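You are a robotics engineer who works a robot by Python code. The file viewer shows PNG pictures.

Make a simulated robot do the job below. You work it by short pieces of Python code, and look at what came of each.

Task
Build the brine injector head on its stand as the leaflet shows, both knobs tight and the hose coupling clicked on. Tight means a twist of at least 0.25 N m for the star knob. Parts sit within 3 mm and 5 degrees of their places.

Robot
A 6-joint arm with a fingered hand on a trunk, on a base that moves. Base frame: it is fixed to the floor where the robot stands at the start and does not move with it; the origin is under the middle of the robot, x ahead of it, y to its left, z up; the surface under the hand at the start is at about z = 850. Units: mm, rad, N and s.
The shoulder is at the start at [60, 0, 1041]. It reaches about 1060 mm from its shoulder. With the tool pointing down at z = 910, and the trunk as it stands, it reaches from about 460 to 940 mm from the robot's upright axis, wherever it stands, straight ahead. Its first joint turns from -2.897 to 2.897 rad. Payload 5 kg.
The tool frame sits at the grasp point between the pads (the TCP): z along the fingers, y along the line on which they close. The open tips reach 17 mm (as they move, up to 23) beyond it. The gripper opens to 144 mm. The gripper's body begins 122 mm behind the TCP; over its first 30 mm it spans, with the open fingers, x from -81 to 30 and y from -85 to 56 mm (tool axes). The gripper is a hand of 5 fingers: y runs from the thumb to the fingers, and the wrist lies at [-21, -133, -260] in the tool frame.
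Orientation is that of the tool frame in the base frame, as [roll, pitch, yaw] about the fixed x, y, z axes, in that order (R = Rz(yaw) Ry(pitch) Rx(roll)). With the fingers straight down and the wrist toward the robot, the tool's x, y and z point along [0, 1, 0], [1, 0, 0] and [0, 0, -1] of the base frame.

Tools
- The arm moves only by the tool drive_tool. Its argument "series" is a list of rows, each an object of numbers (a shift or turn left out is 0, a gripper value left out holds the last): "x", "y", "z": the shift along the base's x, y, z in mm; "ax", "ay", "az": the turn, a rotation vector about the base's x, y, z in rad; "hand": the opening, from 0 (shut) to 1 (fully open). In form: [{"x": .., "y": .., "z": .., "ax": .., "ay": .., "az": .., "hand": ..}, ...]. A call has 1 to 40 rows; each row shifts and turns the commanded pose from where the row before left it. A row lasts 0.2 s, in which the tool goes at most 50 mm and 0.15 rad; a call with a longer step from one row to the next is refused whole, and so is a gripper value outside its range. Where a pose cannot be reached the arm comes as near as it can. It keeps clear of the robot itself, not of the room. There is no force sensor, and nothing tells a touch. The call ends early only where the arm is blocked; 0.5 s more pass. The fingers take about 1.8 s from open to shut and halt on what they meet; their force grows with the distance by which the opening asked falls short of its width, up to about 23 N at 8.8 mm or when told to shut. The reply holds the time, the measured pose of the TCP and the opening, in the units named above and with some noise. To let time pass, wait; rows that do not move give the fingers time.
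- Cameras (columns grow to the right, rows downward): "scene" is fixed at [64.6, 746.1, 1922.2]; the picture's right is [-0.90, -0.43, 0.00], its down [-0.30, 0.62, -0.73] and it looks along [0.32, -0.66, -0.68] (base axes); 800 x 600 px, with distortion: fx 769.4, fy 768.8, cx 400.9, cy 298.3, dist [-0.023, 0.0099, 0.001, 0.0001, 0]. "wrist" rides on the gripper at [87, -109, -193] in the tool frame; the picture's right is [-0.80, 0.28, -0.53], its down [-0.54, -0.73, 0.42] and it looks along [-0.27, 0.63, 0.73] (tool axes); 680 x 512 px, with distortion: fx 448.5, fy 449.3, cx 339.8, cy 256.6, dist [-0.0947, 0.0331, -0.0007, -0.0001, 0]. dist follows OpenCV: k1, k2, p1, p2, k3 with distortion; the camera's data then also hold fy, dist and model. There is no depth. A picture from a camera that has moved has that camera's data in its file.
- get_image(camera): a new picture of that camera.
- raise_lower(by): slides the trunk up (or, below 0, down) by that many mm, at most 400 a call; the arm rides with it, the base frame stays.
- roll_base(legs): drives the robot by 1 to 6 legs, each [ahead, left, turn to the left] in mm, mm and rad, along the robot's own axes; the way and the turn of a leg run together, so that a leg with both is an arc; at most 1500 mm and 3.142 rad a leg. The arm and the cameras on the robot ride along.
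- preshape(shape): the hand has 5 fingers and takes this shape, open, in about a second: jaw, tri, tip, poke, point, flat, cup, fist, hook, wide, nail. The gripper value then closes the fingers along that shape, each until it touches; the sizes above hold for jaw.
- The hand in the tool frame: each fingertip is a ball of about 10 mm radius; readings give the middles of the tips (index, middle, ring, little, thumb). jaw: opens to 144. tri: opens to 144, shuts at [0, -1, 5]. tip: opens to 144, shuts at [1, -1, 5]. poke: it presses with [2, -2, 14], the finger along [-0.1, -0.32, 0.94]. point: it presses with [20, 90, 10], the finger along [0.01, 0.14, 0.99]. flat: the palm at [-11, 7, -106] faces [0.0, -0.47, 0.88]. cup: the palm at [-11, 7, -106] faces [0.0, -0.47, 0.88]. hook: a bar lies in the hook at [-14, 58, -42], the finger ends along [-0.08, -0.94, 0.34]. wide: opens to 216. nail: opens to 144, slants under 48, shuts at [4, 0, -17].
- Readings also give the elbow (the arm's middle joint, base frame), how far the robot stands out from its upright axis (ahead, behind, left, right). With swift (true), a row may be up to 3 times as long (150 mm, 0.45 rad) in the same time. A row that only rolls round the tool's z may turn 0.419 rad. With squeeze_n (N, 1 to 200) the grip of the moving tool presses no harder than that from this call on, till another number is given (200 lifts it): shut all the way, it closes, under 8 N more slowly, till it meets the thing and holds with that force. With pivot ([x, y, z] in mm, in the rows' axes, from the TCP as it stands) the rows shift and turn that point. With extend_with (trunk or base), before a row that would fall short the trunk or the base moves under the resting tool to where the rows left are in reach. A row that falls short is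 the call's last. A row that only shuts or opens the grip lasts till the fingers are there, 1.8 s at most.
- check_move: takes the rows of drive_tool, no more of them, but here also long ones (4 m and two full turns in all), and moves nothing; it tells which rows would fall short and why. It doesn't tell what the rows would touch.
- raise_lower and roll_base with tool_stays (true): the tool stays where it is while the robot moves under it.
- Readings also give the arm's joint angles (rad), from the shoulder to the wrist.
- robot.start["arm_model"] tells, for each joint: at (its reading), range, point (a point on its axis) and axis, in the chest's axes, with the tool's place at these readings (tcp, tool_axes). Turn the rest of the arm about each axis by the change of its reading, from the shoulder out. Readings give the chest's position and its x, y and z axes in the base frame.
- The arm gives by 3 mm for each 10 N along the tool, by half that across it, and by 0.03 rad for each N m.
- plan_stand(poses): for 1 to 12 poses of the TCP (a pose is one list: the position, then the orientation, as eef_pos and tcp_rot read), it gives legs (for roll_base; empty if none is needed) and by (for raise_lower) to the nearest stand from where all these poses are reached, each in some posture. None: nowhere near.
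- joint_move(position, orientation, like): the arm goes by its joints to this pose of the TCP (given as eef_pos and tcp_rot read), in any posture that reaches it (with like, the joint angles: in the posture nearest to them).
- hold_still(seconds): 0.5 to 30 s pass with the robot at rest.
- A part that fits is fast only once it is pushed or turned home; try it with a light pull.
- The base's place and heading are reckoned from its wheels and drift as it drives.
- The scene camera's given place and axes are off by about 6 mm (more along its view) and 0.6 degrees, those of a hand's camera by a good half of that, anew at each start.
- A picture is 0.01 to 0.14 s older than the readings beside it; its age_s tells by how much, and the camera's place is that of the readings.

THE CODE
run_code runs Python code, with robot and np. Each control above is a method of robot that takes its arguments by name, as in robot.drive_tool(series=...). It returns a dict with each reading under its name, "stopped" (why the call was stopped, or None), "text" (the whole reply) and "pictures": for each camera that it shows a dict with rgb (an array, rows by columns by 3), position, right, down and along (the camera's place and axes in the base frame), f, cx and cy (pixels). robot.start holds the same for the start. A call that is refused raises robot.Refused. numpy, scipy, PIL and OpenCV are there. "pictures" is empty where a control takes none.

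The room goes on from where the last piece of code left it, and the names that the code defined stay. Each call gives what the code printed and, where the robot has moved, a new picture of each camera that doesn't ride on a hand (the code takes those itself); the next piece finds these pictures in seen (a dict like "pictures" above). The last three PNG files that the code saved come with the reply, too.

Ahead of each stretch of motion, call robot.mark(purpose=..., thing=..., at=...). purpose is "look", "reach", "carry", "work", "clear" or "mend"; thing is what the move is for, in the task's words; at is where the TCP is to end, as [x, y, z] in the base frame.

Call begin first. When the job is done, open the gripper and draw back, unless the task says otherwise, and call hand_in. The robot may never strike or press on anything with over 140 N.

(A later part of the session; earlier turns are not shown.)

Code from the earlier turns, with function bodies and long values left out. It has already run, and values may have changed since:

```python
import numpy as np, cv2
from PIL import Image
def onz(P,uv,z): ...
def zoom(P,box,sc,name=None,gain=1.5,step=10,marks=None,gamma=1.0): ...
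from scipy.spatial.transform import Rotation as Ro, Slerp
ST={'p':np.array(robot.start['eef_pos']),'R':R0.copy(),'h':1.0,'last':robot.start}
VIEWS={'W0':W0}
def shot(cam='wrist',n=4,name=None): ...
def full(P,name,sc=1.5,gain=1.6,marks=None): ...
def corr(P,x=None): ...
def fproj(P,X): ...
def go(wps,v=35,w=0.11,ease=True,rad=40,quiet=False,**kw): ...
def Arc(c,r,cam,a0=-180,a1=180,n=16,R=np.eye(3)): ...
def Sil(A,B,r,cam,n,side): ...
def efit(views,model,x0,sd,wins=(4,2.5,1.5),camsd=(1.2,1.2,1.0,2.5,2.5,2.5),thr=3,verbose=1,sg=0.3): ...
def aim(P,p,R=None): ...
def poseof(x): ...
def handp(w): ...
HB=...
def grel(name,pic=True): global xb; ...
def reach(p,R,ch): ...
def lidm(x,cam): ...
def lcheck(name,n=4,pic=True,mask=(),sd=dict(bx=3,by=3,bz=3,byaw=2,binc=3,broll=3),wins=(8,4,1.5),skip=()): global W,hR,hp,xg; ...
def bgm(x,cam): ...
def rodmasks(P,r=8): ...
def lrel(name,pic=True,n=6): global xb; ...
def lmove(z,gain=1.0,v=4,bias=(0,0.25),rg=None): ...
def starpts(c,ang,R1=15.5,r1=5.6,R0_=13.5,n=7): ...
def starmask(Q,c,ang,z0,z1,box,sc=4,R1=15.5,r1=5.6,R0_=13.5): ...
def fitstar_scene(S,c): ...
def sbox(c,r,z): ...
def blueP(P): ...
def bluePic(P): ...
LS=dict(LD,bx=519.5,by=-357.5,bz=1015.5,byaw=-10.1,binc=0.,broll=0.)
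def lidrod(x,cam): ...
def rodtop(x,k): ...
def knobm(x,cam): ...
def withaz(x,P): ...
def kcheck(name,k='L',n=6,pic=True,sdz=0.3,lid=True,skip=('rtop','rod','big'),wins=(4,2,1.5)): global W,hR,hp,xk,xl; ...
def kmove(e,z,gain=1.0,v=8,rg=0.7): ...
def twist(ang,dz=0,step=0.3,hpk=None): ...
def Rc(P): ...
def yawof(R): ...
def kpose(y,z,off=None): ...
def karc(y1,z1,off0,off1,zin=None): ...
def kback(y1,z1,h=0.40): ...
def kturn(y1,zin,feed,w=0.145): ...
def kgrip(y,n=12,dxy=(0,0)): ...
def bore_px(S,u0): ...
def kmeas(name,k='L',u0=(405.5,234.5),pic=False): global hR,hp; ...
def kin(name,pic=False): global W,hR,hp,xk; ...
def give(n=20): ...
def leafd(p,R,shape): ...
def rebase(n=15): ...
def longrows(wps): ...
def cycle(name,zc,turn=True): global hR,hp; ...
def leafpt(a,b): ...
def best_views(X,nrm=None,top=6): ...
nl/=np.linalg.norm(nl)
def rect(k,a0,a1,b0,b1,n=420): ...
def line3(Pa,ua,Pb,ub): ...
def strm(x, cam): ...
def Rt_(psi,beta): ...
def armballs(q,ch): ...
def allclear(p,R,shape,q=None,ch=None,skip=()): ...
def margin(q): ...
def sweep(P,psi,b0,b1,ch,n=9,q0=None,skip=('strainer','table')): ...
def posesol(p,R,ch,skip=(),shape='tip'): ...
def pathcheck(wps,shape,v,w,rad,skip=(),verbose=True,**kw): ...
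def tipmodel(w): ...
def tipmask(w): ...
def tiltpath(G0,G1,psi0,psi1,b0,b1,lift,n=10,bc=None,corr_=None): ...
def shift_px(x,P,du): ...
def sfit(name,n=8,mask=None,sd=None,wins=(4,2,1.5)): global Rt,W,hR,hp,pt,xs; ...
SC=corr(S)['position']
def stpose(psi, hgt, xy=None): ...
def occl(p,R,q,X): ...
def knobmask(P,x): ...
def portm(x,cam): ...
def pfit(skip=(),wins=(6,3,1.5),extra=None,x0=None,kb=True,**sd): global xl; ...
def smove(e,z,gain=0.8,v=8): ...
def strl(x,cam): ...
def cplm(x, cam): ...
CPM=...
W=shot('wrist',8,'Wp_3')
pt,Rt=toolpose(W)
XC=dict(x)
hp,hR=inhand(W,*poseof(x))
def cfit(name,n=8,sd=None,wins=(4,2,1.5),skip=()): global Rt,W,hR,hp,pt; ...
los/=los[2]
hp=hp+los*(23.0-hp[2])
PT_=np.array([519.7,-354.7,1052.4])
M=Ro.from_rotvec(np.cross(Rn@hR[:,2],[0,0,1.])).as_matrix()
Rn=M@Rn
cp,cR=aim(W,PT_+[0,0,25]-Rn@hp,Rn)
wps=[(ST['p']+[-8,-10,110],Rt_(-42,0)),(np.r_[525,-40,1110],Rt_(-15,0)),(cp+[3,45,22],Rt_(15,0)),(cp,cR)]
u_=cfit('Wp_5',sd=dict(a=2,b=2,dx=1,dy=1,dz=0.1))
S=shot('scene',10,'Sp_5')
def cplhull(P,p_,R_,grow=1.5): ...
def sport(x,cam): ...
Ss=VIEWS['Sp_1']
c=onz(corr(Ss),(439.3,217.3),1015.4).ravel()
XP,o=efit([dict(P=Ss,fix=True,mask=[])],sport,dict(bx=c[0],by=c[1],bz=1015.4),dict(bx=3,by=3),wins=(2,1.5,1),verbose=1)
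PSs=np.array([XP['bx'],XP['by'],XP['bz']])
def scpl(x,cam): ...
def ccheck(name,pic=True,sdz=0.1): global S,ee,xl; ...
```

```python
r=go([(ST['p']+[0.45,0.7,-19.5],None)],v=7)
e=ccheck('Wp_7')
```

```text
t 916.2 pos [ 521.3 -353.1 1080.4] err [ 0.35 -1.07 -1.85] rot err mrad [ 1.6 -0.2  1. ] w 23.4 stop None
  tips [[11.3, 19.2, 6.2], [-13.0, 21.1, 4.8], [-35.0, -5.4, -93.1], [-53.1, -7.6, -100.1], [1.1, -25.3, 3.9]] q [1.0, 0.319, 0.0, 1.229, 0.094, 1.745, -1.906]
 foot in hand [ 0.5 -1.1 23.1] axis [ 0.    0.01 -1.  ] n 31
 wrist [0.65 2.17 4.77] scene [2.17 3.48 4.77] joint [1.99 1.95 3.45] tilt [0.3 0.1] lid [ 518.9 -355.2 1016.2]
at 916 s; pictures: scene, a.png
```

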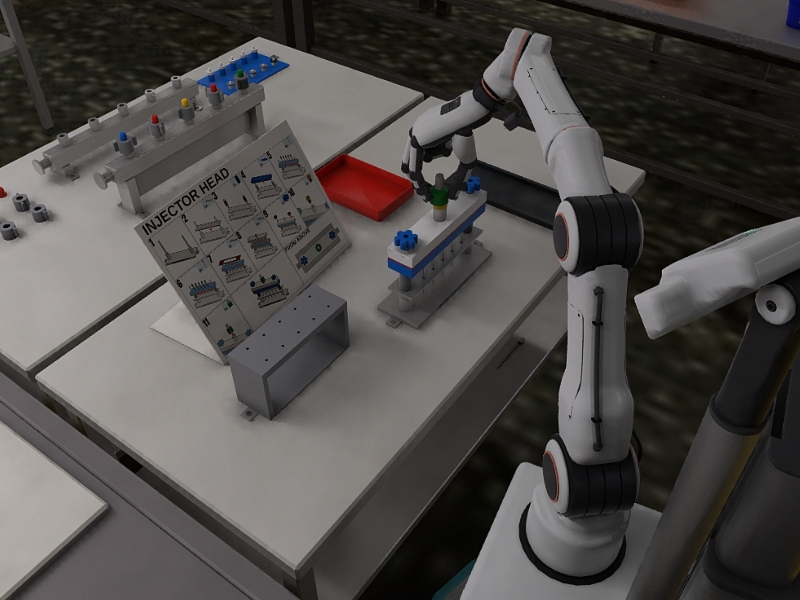

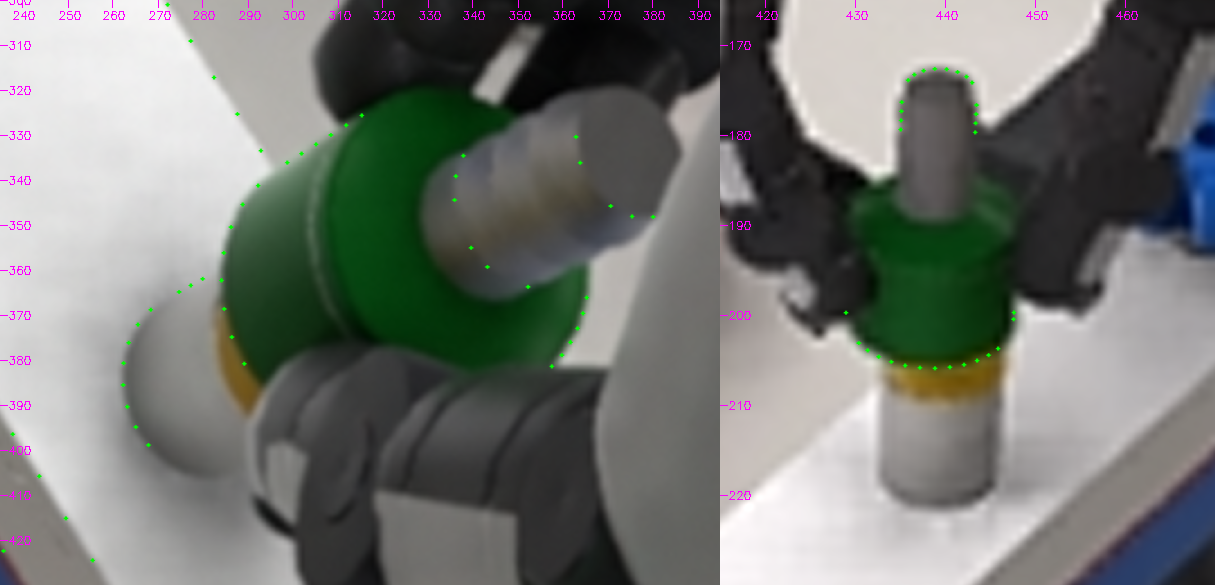

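```python
r=go([(ST['p']+[-1.7,-1.6,-1.2],None)],v=2)
e=ccheck('Wp_8')
```

```text
t 917.3 pos [ 519.6 -354.7 1078.8] err [ 0.35 -1.07 -2.25] rot err mrad [ 1.4  3.1 -1. ] w 23.5 stop None
  tips [[11.3, 19.2, 6.2], [-12.9, 21.7, 6.1], [-35.0, -5.4, -93.1], [-53.1, -7.6, -100.1], [-0.1, -26.2, 3.8]] q [1.005, 0.319, 0.0, 1.232, 0.094, 1.747, -1.913]
 foot in hand [ 0.1 -1.3 23.1] axis [ 0.    0.01 -1.  ] n 28
 wrist [-1.73 -0.19  3.4 ] scene [0.16 0.9  3.4 ] joint [-0.27 -0.44  2.11] tilt [0.8 0.1] lid [ 519.5 -355.2 1014.9]
at 917 s; pictures: scene, a.png
```

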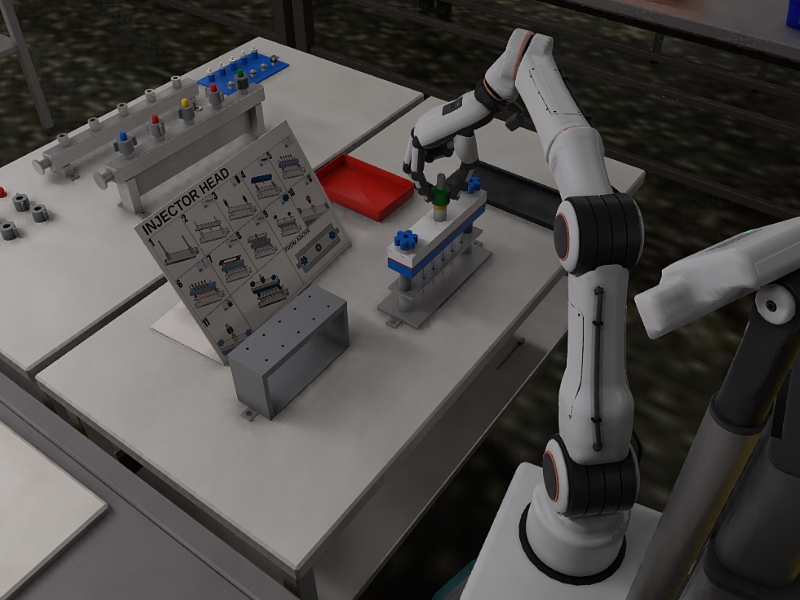

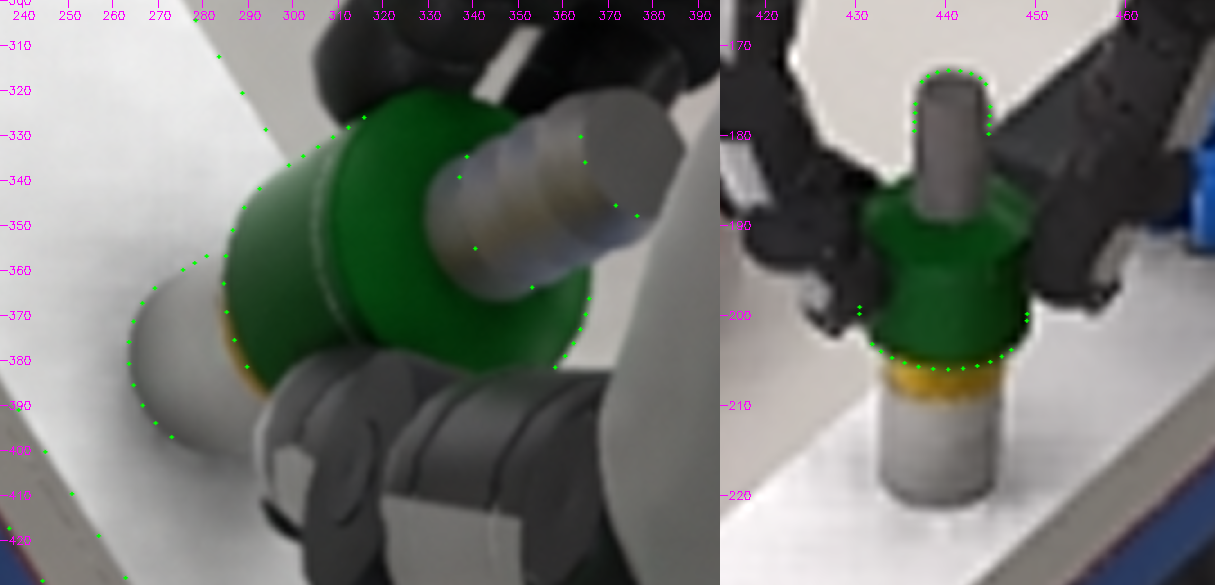

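```python
r=go([(ST['p']+[0,0.1,-7],None)],v=3)
e=ccheck('Wp_9',sdz=0.4)
```

```text
t 918.5 pos [ 521.1 -353.9 1072.6] err [ 1.85 -0.37 -1.45] rot err mrad [ 1.4  3.1 -1. ] w 23.5 stop None
  tips [[11.3, 19.2, 6.2], [-12.9, 21.7, 6.1], [-35.0, -5.4, -93.1], [-53.1, -7.6, -100.1], [-0.1, -26.2, 3.8]] q [1.004, 0.319, 0.0, 1.248, 0.103, 1.73, -1.915]
 foot in hand [ 0.  -1.1 23.3] axis [ 0.    0.01 -1.  ] n 29
 wrist [-0.74 -0.6  -3.56] scene [ 0.89  1.29 -3.56] joint [ 0.89 -0.89 -5.34] tilt [ 0.8 -0. ] lid [ 519.1 -357.  1014.9]
at 919 s; pictures: scene, a.png
```

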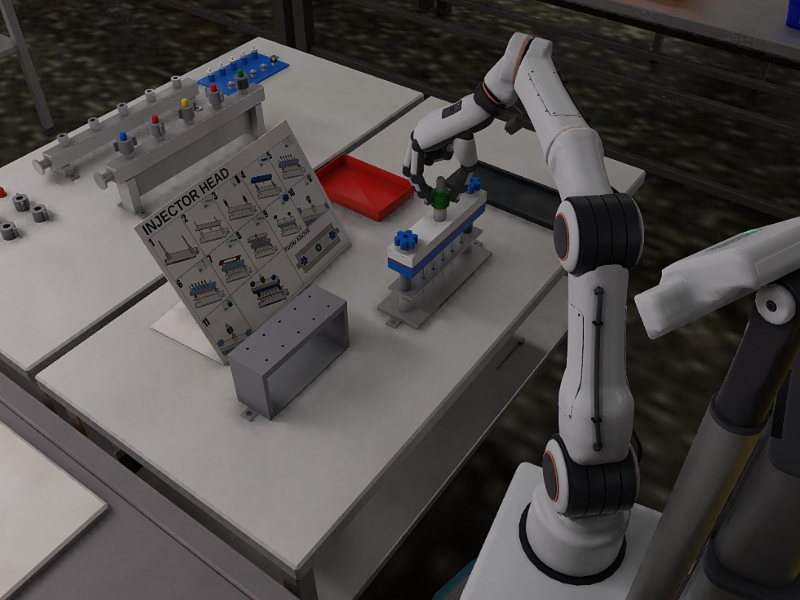

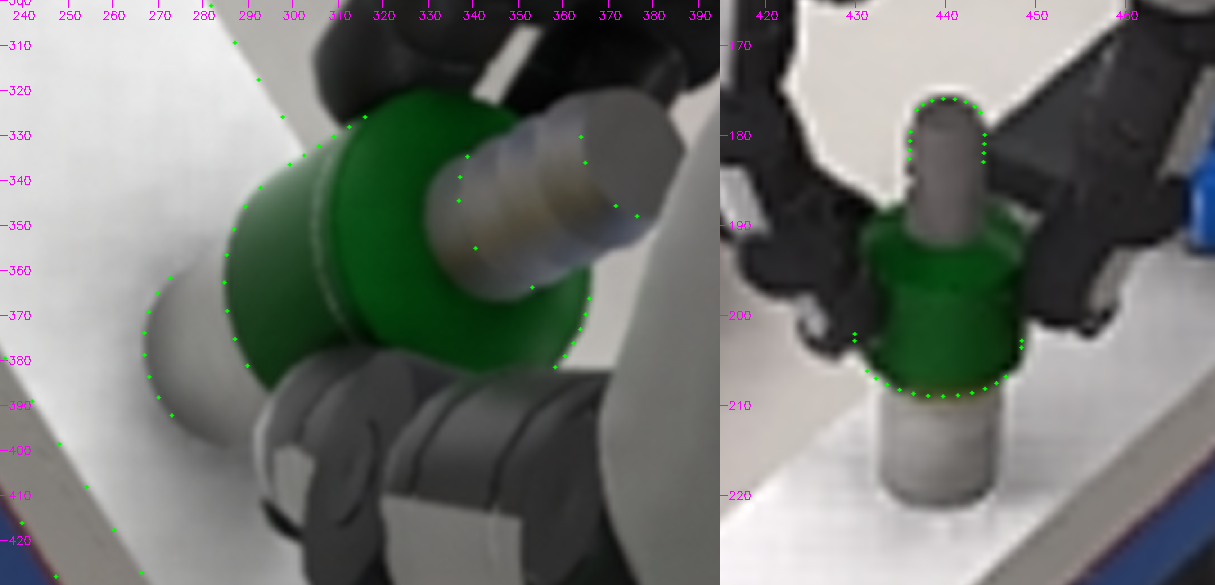

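```python
robot.mark(purpose='work',thing='hose coupling, pressed on',at=[520.,-354.,1052.])
r=go([(ST['p']+[-0.6,0,-9],None)],v=3.5)
e=ccheck('Wp_10',sdz=0.4); g=give()
```

```text
t 919.6 pos [ 519.8 -355.3 1062.9] err [ 1.15 -1.77 -2.15] rot err mrad [ 2.4  3.5 -1. ] w 23.5 stop None
  tips [[11.3, 19.2, 6.2], [-12.9, 21.7, 6.1], [-35.0, -5.4, -93.1], [-53.1, -7.6, -100.1], [-0.1, -26.2, 3.8]] q [1.004, 0.318, 0.0, 1.272, 0.115, 1.707, -1.916]
 foot in hand [-0.  -1.  23.4] axis [ 0.    0.01 -1.  ] n 30
 wrist [ -0.77  -0.33 -12.39] scene [  0.81   0.33 -12.39] joint [  0.36  -0.51 -13.31] tilt [ 0.7 -0.1] lid [ 519.9 -355.2 1015. ]
  give mrad [ 2.8 -0.6 -1.2] pos [ 1.7 -1.9 -1.6]
at 920 s; pictures: scene, a.png
```

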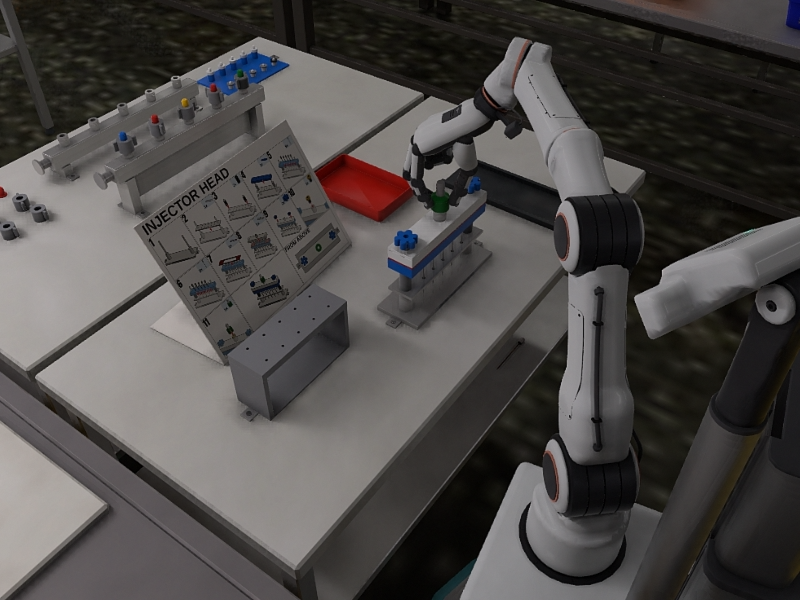

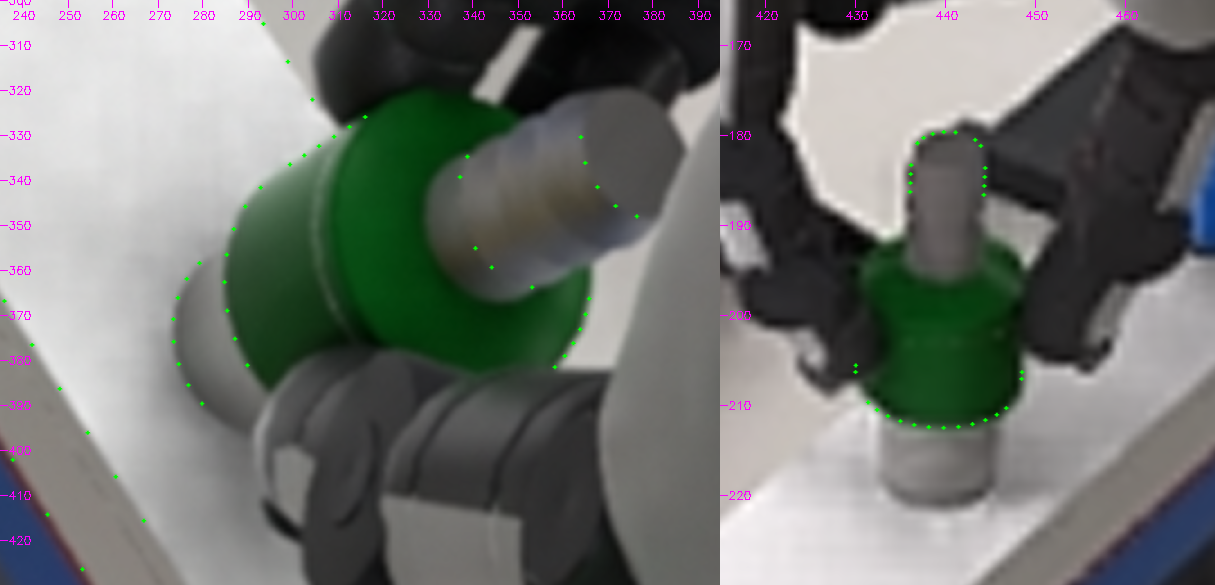

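```python
r=go([(ST['p']+[-0.3,0.1,-11],None)],v=3.5)
e=ccheck('Wp_11',sdz=0.7); g=give()
```

```text
t 920.9 pos [ 519.  -354.9 1054.8] err [ 0.65 -1.47  0.75] rot err mrad [ 2.1  1.3 -1. ] w 23.6 stop None
  tips [[11.3, 19.2, 6.2], [-13.5, 20.8, 4.6], [-35.0, -5.4, -93.1], [-53.1, -7.6, -100.1], [-0.1, -26.2, 3.8]] q [1.005, 0.312, 0.0, 1.304, 0.133, 1.676, -1.922]
 foot in hand [-0.1 -1.2 23.4] axis [ 0.    0.01 -1.  ] n 28
 wrist [ -1.46  -0.7  -22.41] scene [  0.07   0.53 -22.41] joint [ -0.13  -0.94 -23.72] tilt [0.6 0.3] lid [ 518.5 -354.2 1015.9]
  give mrad [ 1.  -2.2 -1.6] pos [-0.  -1.2  0.3]
at 921 s; pictures: scene, a.png
```

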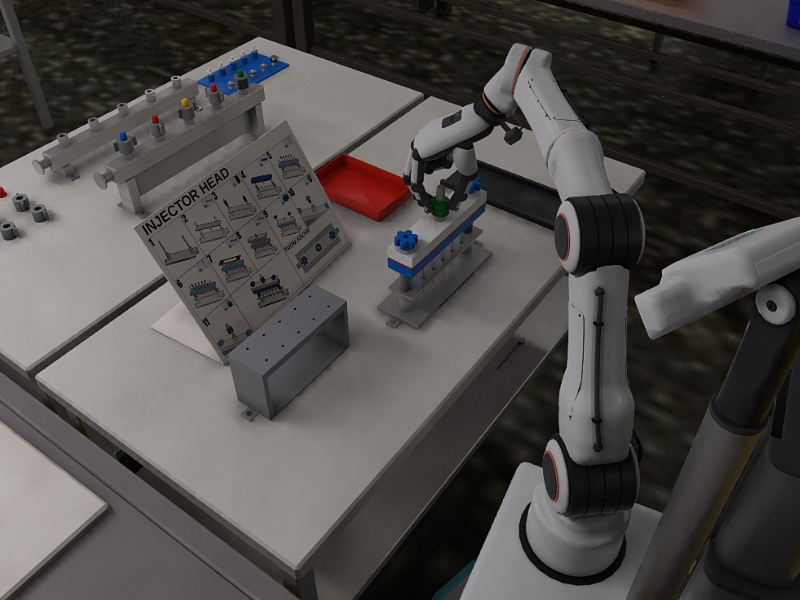

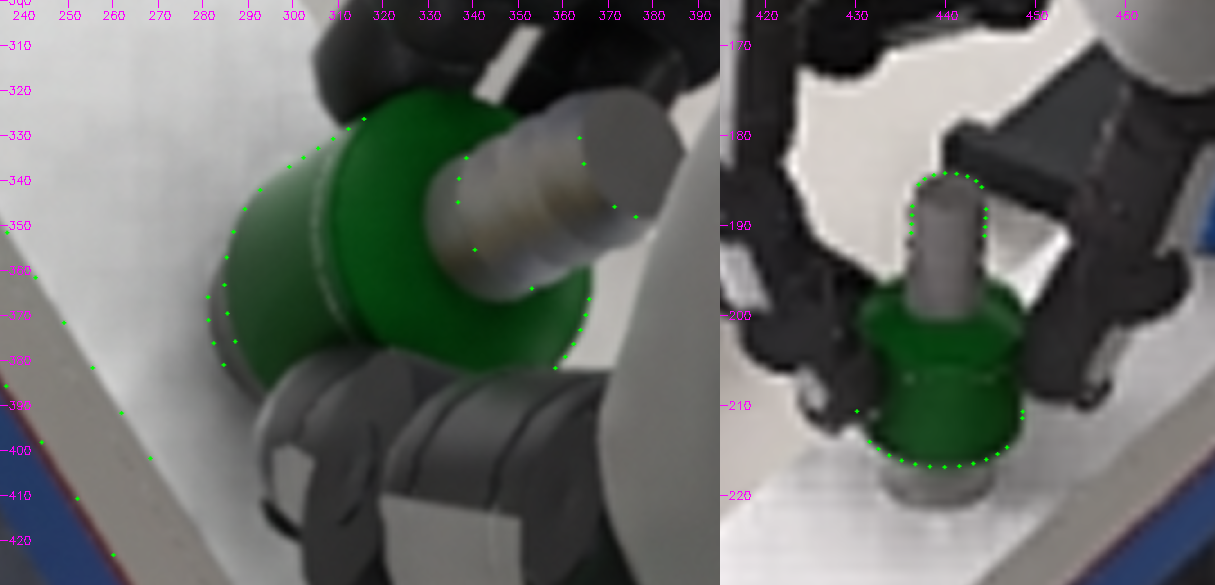

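```python
r=go([(ST['p']+[0,0,-5],None)],v=2)
e=ccheck('Wp_12',sdz=0.7); g=give()
```

```text
t 922.0 pos [ 519.4 -355.  1054.4] err [ 1.05 -1.57  5.35] rot err mrad [ 1.8 -6.5 -0.1] w 23.6 stop None
  tips [[11.3, 19.2, 6.2], [-13.5, 20.8, 4.6], [-35.0, -5.4, -93.1], [-53.1, -7.6, -100.1], [-0.1, -26.2, 3.8]] q [1.005, 0.314, 0.0, 1.306, 0.138, 1.672, -1.923]
 foot in hand [-0.1 -1.2 23.1] axis [ 0.01  0.01 -1.  ] n 27
 wrist [ -1.    -0.82 -22.57] scene [  0.17   0.45 -22.57] joint [  0.15  -1.02 -23.8 ] tilt [0.2 0.3] lid [ 518.6 -355.3 1015.5]
  give mrad [ 1.6 -3.7 -1.2] pos [ 0.6 -2.4  4.4]
at 922 s; pictures: scene, a.png
```

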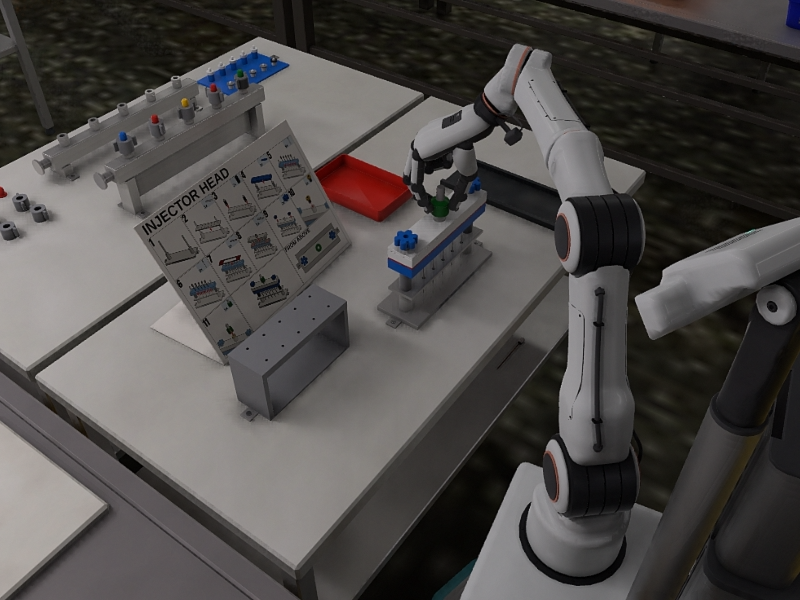

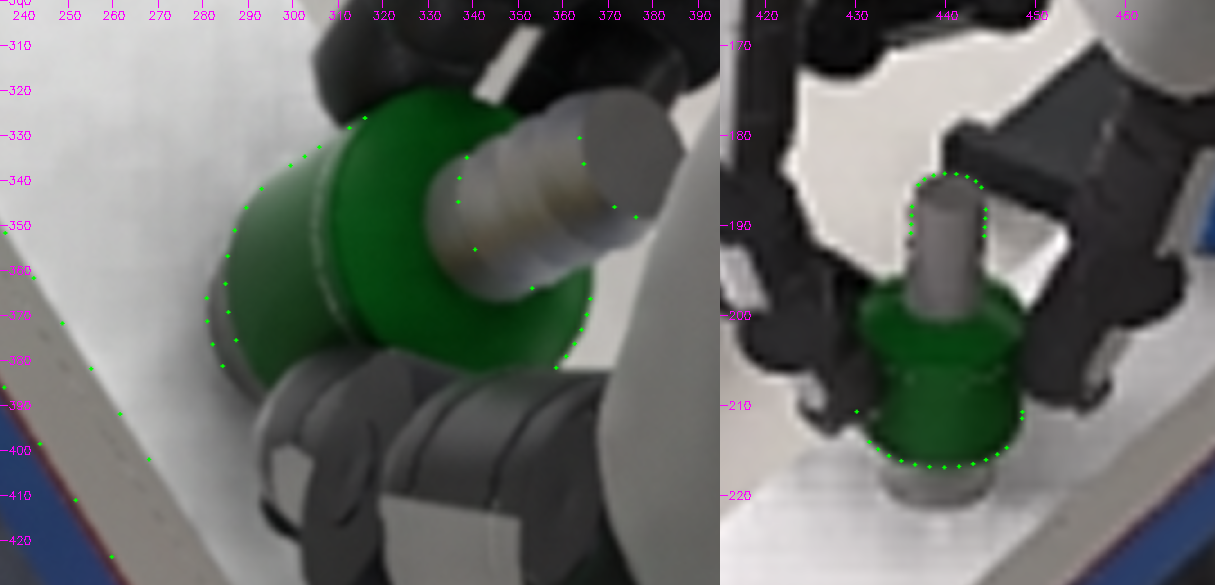

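```python
r=go([(ST['p']+[0,0,-4],None)],v=2)
e=ccheck('Wp_13',sdz=0.7); g=give()
```

```text
t 922.8 pos [ 519.3 -355.5 1052.7] err [ 0.95 -2.07  7.65] rot err mrad [-1.7 -8.8 -0. ] w 23.5 stop None
  tips [[11.0, 18.9, 6.1], [-13.5, 20.8, 4.6], [-35.0, -5.4, -93.1], [-53.1, -7.6, -100.1], [-0.1, -26.2, 3.8]] q [1.005, 0.309, 0.0, 1.312, 0.141, 1.665, -1.925]
 foot in hand [-0.3 -1.1 22.9] axis [ 0.    0.01 -1.  ] n 29
 wrist [ -1.    -0.73 -22.75] scene [  0.04   0.3  -22.75] joint [ -0.    -0.91 -23.78] tilt [-0.1  0.2] lid [ 520.3 -355.5 1015.4]
  give mrad [-1.6 -9.3 -1.7] pos [ 1.9 -2.3  7.9]
at 923 s; pictures: scene, a.png
```

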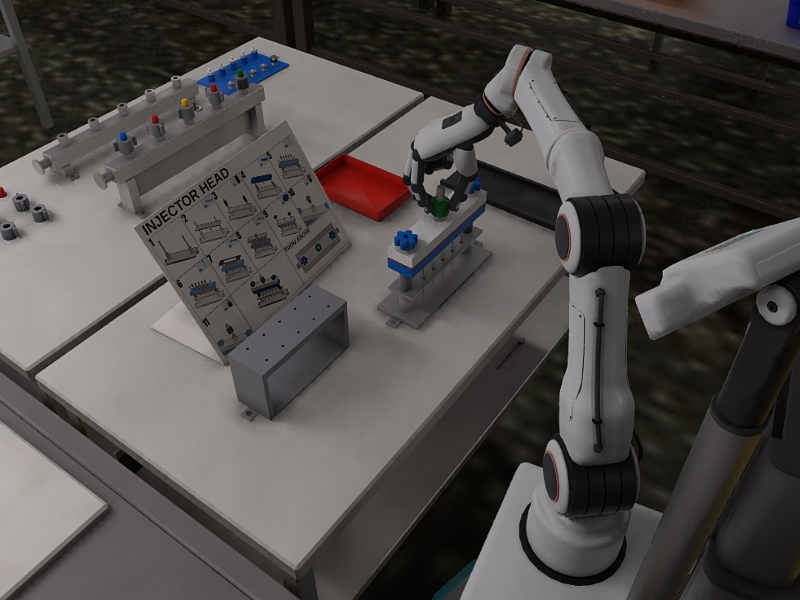

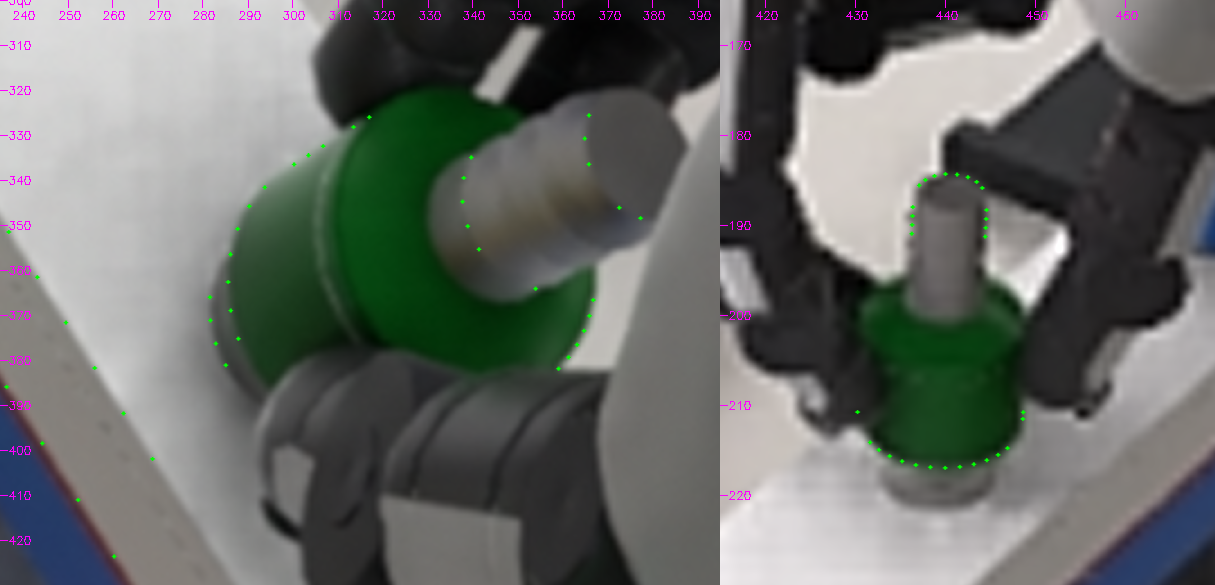

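```python
robot.mark(purpose='work',thing='hose coupling, light pull to check',at=[520.,-354.,1055.])
r=go([(ST['p']+[0,0,12.5],None)],v=3.5)
e=ccheck('Wp_14',sdz=0.7); g=give()
```

```text
t 924.2 pos [ 519.2 -355.7 1055. ] err [ 0.85 -2.27 -2.55] rot err mrad [ 2.3 -2.1 -1. ] w 23.3 stop None
  tips [[11.4, 19.5, 6.3], [-13.1, 20.8, 5.2], [-35.0, -5.4, -93.1], [-53.1, -7.6, -100.1], [-0.1, -26.2, 3.8]] q [1.005, 0.314, 0.0, 1.297, 0.127, 1.684, -1.922]
 foot in hand [ 0.1 -1.2 23.2] axis [-0.    0.01 -1.  ] n 30
 wrist [ -2.06  -1.02 -20.29] scene [ -0.51   0.37 -20.29] joint [ -0.66  -1.26 -21.72] tilt [0.8 0. ] lid [ 520.  -355.6 1015.9]
  give mrad [1.1 0.5 1.8] pos [ 1.1 -3.1 -1.3]
at 924 s; pictures: scene, a.png
```

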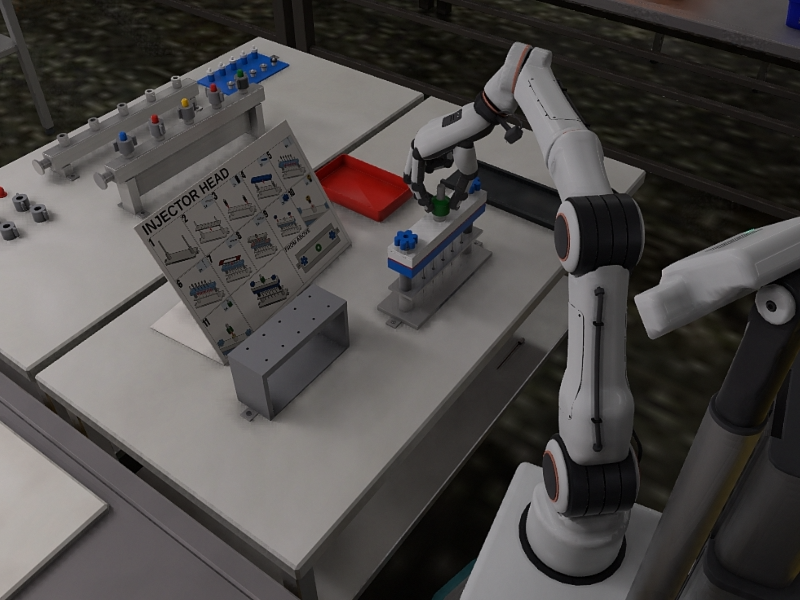

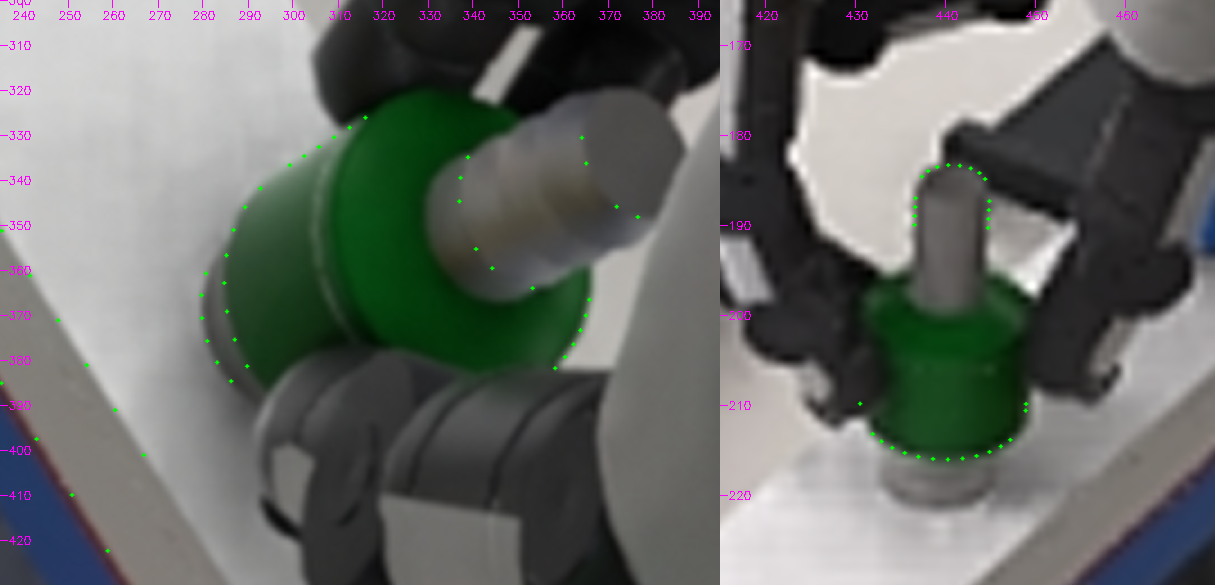

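```python
r=go([(ST['p']+[0.4,0.3,3],None)],v=2)
e=ccheck('Wp_15',sdz=0.7); g=give()
```

```text
t 925.0 pos [ 519.6 -355.9 1059.4] err [ 0.85 -2.77 -1.15] rot err mrad [ 2.3 -2.1 -1. ] w 23.3 stop None
  tips [[11.4, 19.5, 6.3], [-13.1, 20.8, 5.2], [-35.0, -5.4, -93.1], [-53.1, -7.6, -100.1], [-0.1, -26.2, 3.8]] q [1.004, 0.318, 0.0, 1.285, 0.122, 1.693, -1.918]
 foot in hand [-0.1 -1.2 23.4] axis [-0.    0.01 -1.  ] n 29
 wrist [ -0.33  -0.77 -17.44] scene [  1.39  -0.09 -17.44] joint [  0.88  -0.97 -18.41] tilt [0.9 0. ] lid [ 519.2 -354.5 1015.3]
  give mrad [ 2.1  1.  -0.6] pos [ 1.5 -1.9 -1.9]
at 925 s; pictures: scene, a.png
```

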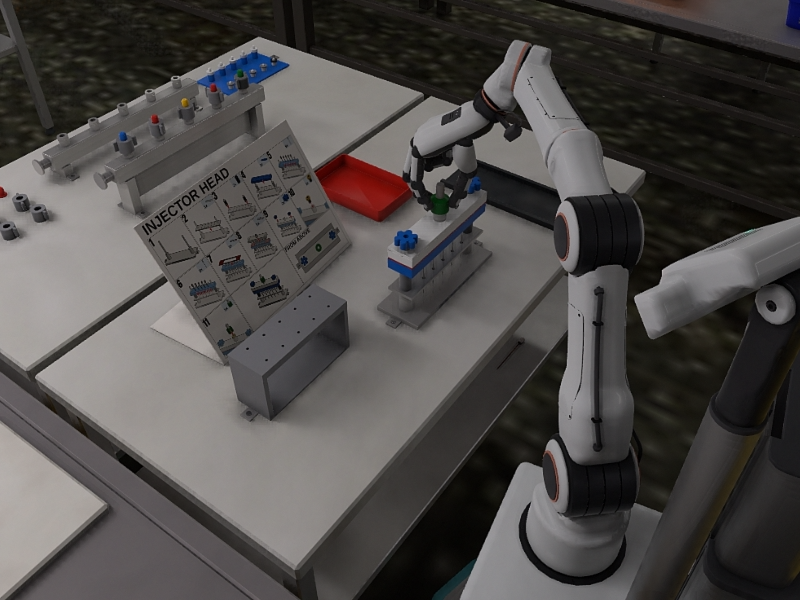

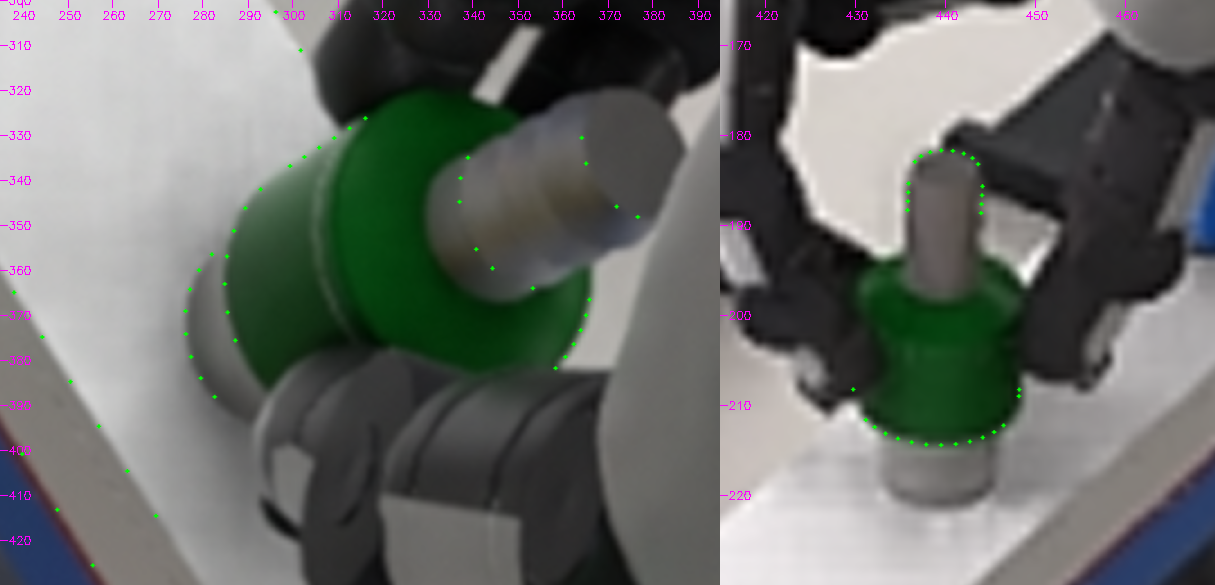

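```python
robot.mark(purpose='mend',thing='hose coupling, lifted clear to press it on again',at=[520.,-354.,1080.])
r=go([(ST['p']+[-0.6,0.7,22],None)],v=6)
e=ccheck('Wp_16',sdz=0.2); g=give()
b9=best_views(leafpt(0.7,0.46),nl,3); print(b9); Image.fromarray(np.hstack([rect(b9[0][1],0.57,0.83,0.27,0.63,500),rect('Wp_5',-0.02,0.24,-0.02,0.34,500),rect('Wp_5',0.2,0.62,-0.1,0.44,500)])).save('b.png')
```

```text
t 926.4 pos [ 518.6 -354.6 1081.3] err [ 0.45 -2.17 -1.25] rot err mrad [ 2.3 -2.1 -1. ] w 23.3 stop None
  tips [[11.4, 19.5, 6.3], [-13.1, 20.8, 5.2], [-35.0, -5.4, -93.1], [-53.1, -7.6, -100.1], [-0.1, -26.2, 3.8]] q [1.007, 0.318, 0.0, 1.23, 0.093, 1.751, -1.915]
 foot in hand [-0.  -1.5 23.4] axis [-0.    0.02 -1.  ] n 28
 wrist [-2.97 -0.22  4.54] scene [-1.02  0.69  4.54] joint [-1.55 -0.45  3.36] tilt [1.2 0.1] lid [ 518.7 -354.6 1015.1]
  give mrad [ 0.6 -0.9 -2.6] pos [-0.8 -2.2 -2. ]
[(np.float64(0.004348276521835127), 'Wp5', array([185.,  36.]), 215), (np.float64(0.003991643454122579), 'Wf3', array([92., 25.]), 244), (np.float64(0.003978842414280082), 'Wf2', array([86., 39.]), 244)]
at 926 s; pictures: scene, a.png, b.png
```

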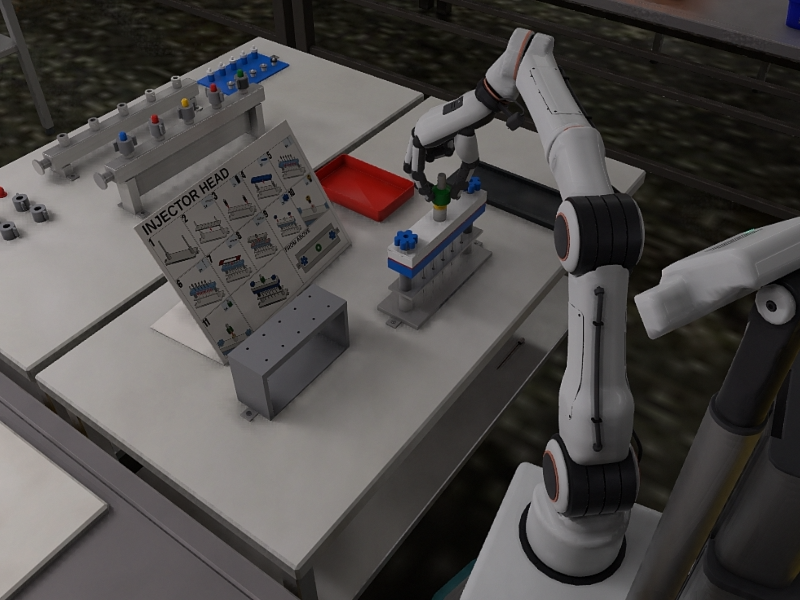

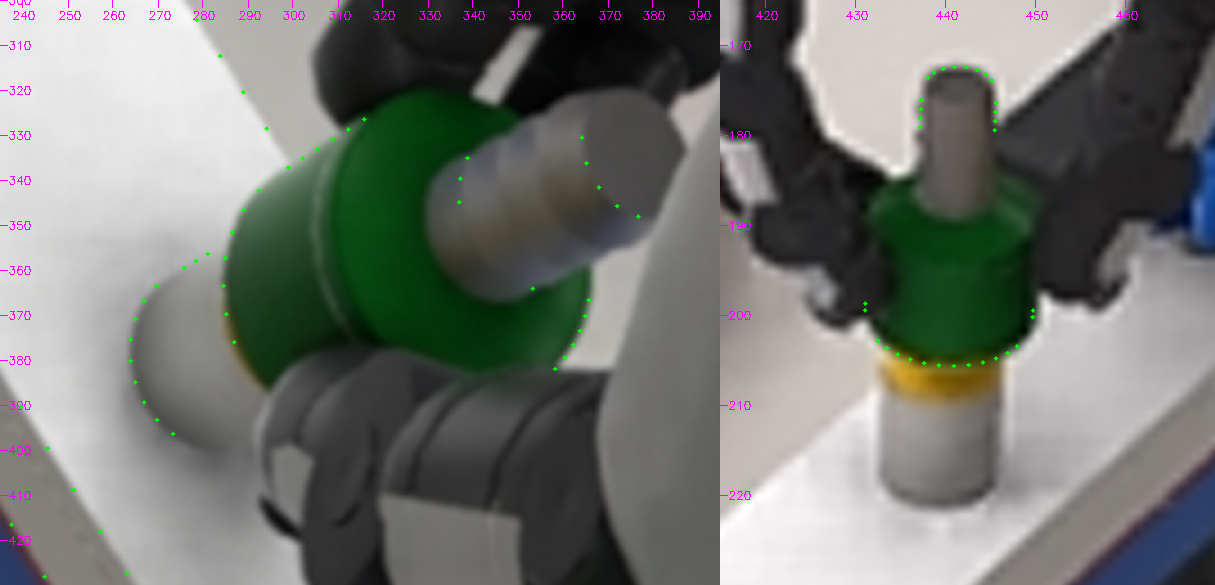

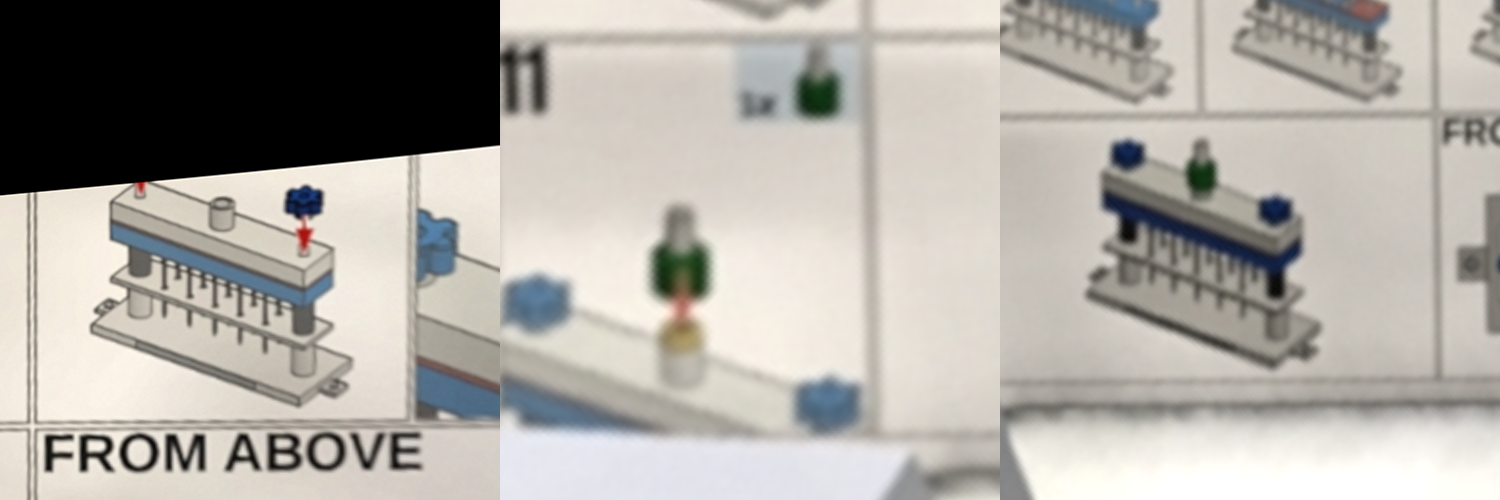

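```python
Mx=Ro.from_rotvec([0,-0.008,0]).as_matrix(); foot_c=ST['p']+ST['R']@hp; Rn=Mx@ST['R']
r=go([(foot_c+[1.1,0.7,-1.5]-Rn@hp,Rn)],v=2,w=0.02)
e=ccheck('Wp_17',sdz=0.1); print(ST['p'])
```

```text
t 926.9 pos [ 519.9 -353.6 1079. ] err [ 0.84 -1.87 -2.06] rot err mrad [ 7.7  2.6 -0. ] w 23.2 stop None
  tips [[11.4, 19.5, 6.3], [-12.9, 21.1, 5.4], [-35.0, -5.4, -93.1], [-53.1, -7.6, -100.1], [0.7, -25.9, 3.3]] q [1.007, 0.318, 0.0, 1.236, 0.103, 1.747, -1.916]
 foot in hand [ 0.3 -1.4 23.4] axis [-0.    0.02 -1.  ] n 30
 wrist [-1.44  0.9   3.49] scene [0.17 1.55 3.49] joint [-0.3   0.72  2.58] tilt [ 0.9 -0.2] lid [ 519.  -354.8 1015.7]
[ 519.06 -351.73 1081.06]
at 927 s; pictures: scene, a.png
```

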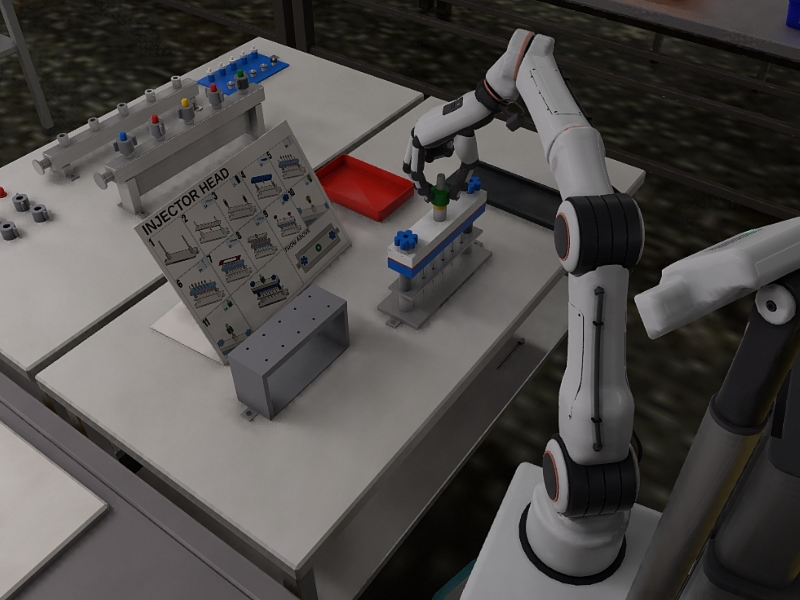

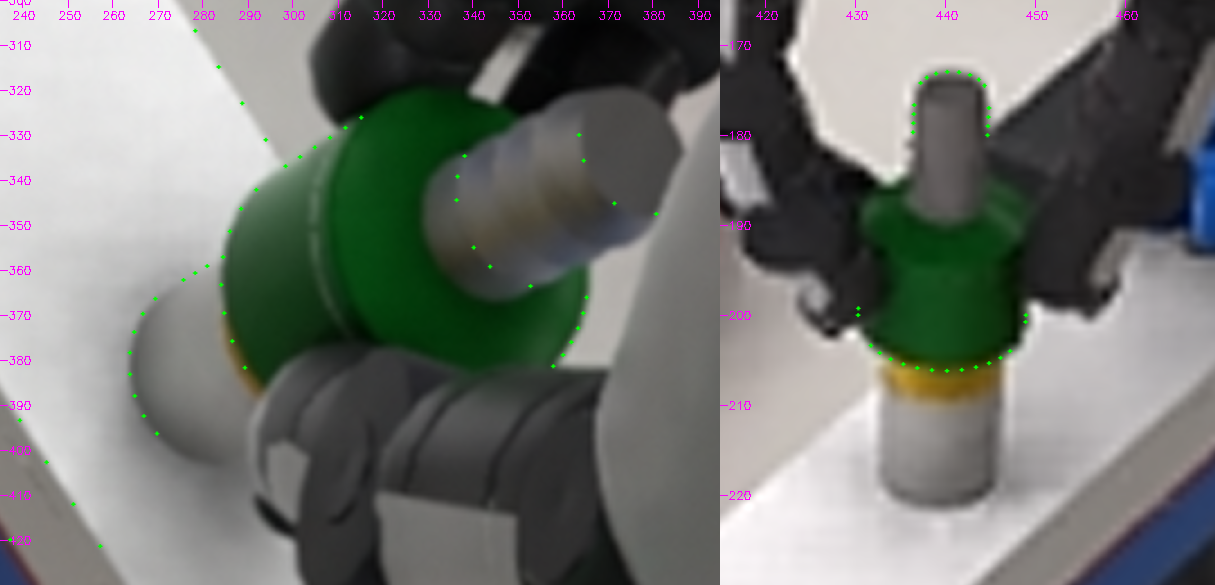

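```python
robot.mark(purpose='work',thing='hose coupling, pressed on',at=[520.,-354.,1052.])
def depthlog(name):
    e_=ccheck(name,sdz=0.3); foot=pt+Rt@hp; p_,R_=poseof(xl); ew=foot-(p_+R_@[0,0,37.4])
    print('  cmd z %.2f'%ST['p'][2],'depth %.2f'%ew[2],'give %.2f'%(ew[2]-(ST['p'][2]-1077.8))); return e_,ew[2]-(ST['p'][2]-1077.8)
r=go([(ST['p']+[-0.1,-0.3,-7],None)],v=3.5,quiet=True); e,gv=depthlog('Wp_18')
if gv<1.2:
    r=go([(ST['p']+[-0.5*e[0],-0.5*e[1],1059.5-ST['p'][2]],None)],v=4.5,quiet=True); e,gv=depthlog('Wp_19')
```

```text
foot in hand [-0.1 -1.1 23.4] axis [ 0.02  0.02 -1.  ] n 29
 wrist [-0.96  1.47 -0.73] scene [ 0.03  3.4  -0.73] joint [ 0.35  1.23 -2.35] tilt [0.1 1. ] lid [ 520.2 -355.5 1015.2]
  cmd z 1074.06 depth -0.73 give 3.01
at 928 s; pictures: scene, a.png
```

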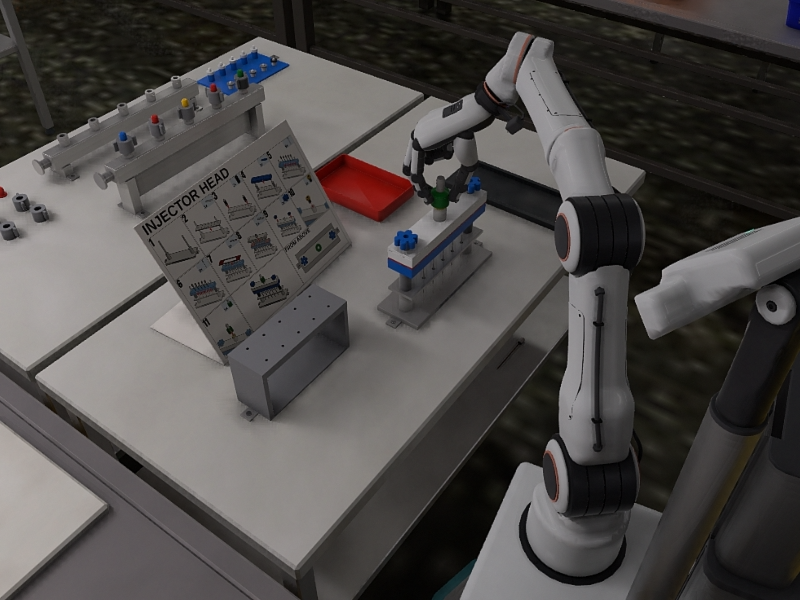

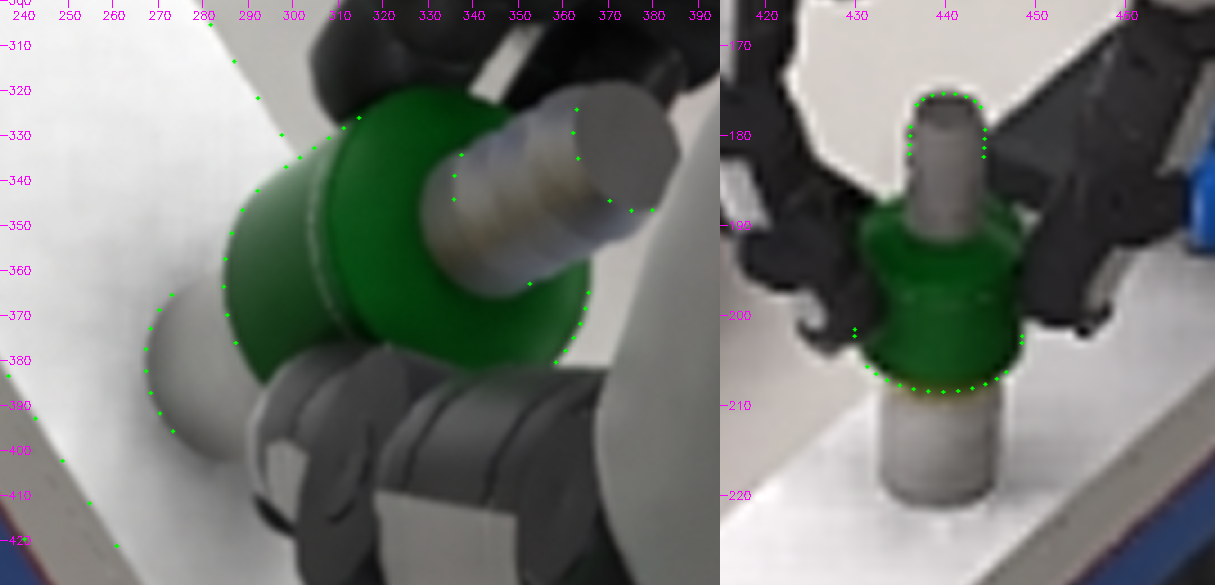

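```python
r=go([(ST['p']+[-0.2,-1.7,0.5],None)],v=1.2,quiet=True); e,gv=depthlog('Wp_19')
```

```text
foot in hand [-0.1 -1.  23.4] axis [ 0.02  0.01 -1.  ] n 30
 wrist [-0.94 -0.28 -1.11] scene [-0.57  2.09 -1.11] joint [ 0.21 -0.52 -2.86] tilt [-0.1  1.1] lid [ 519.5 -356.  1014.9]
  cmd z 1074.56 depth -1.11 give 2.13
at 929 s; pictures: scene, a.png
```

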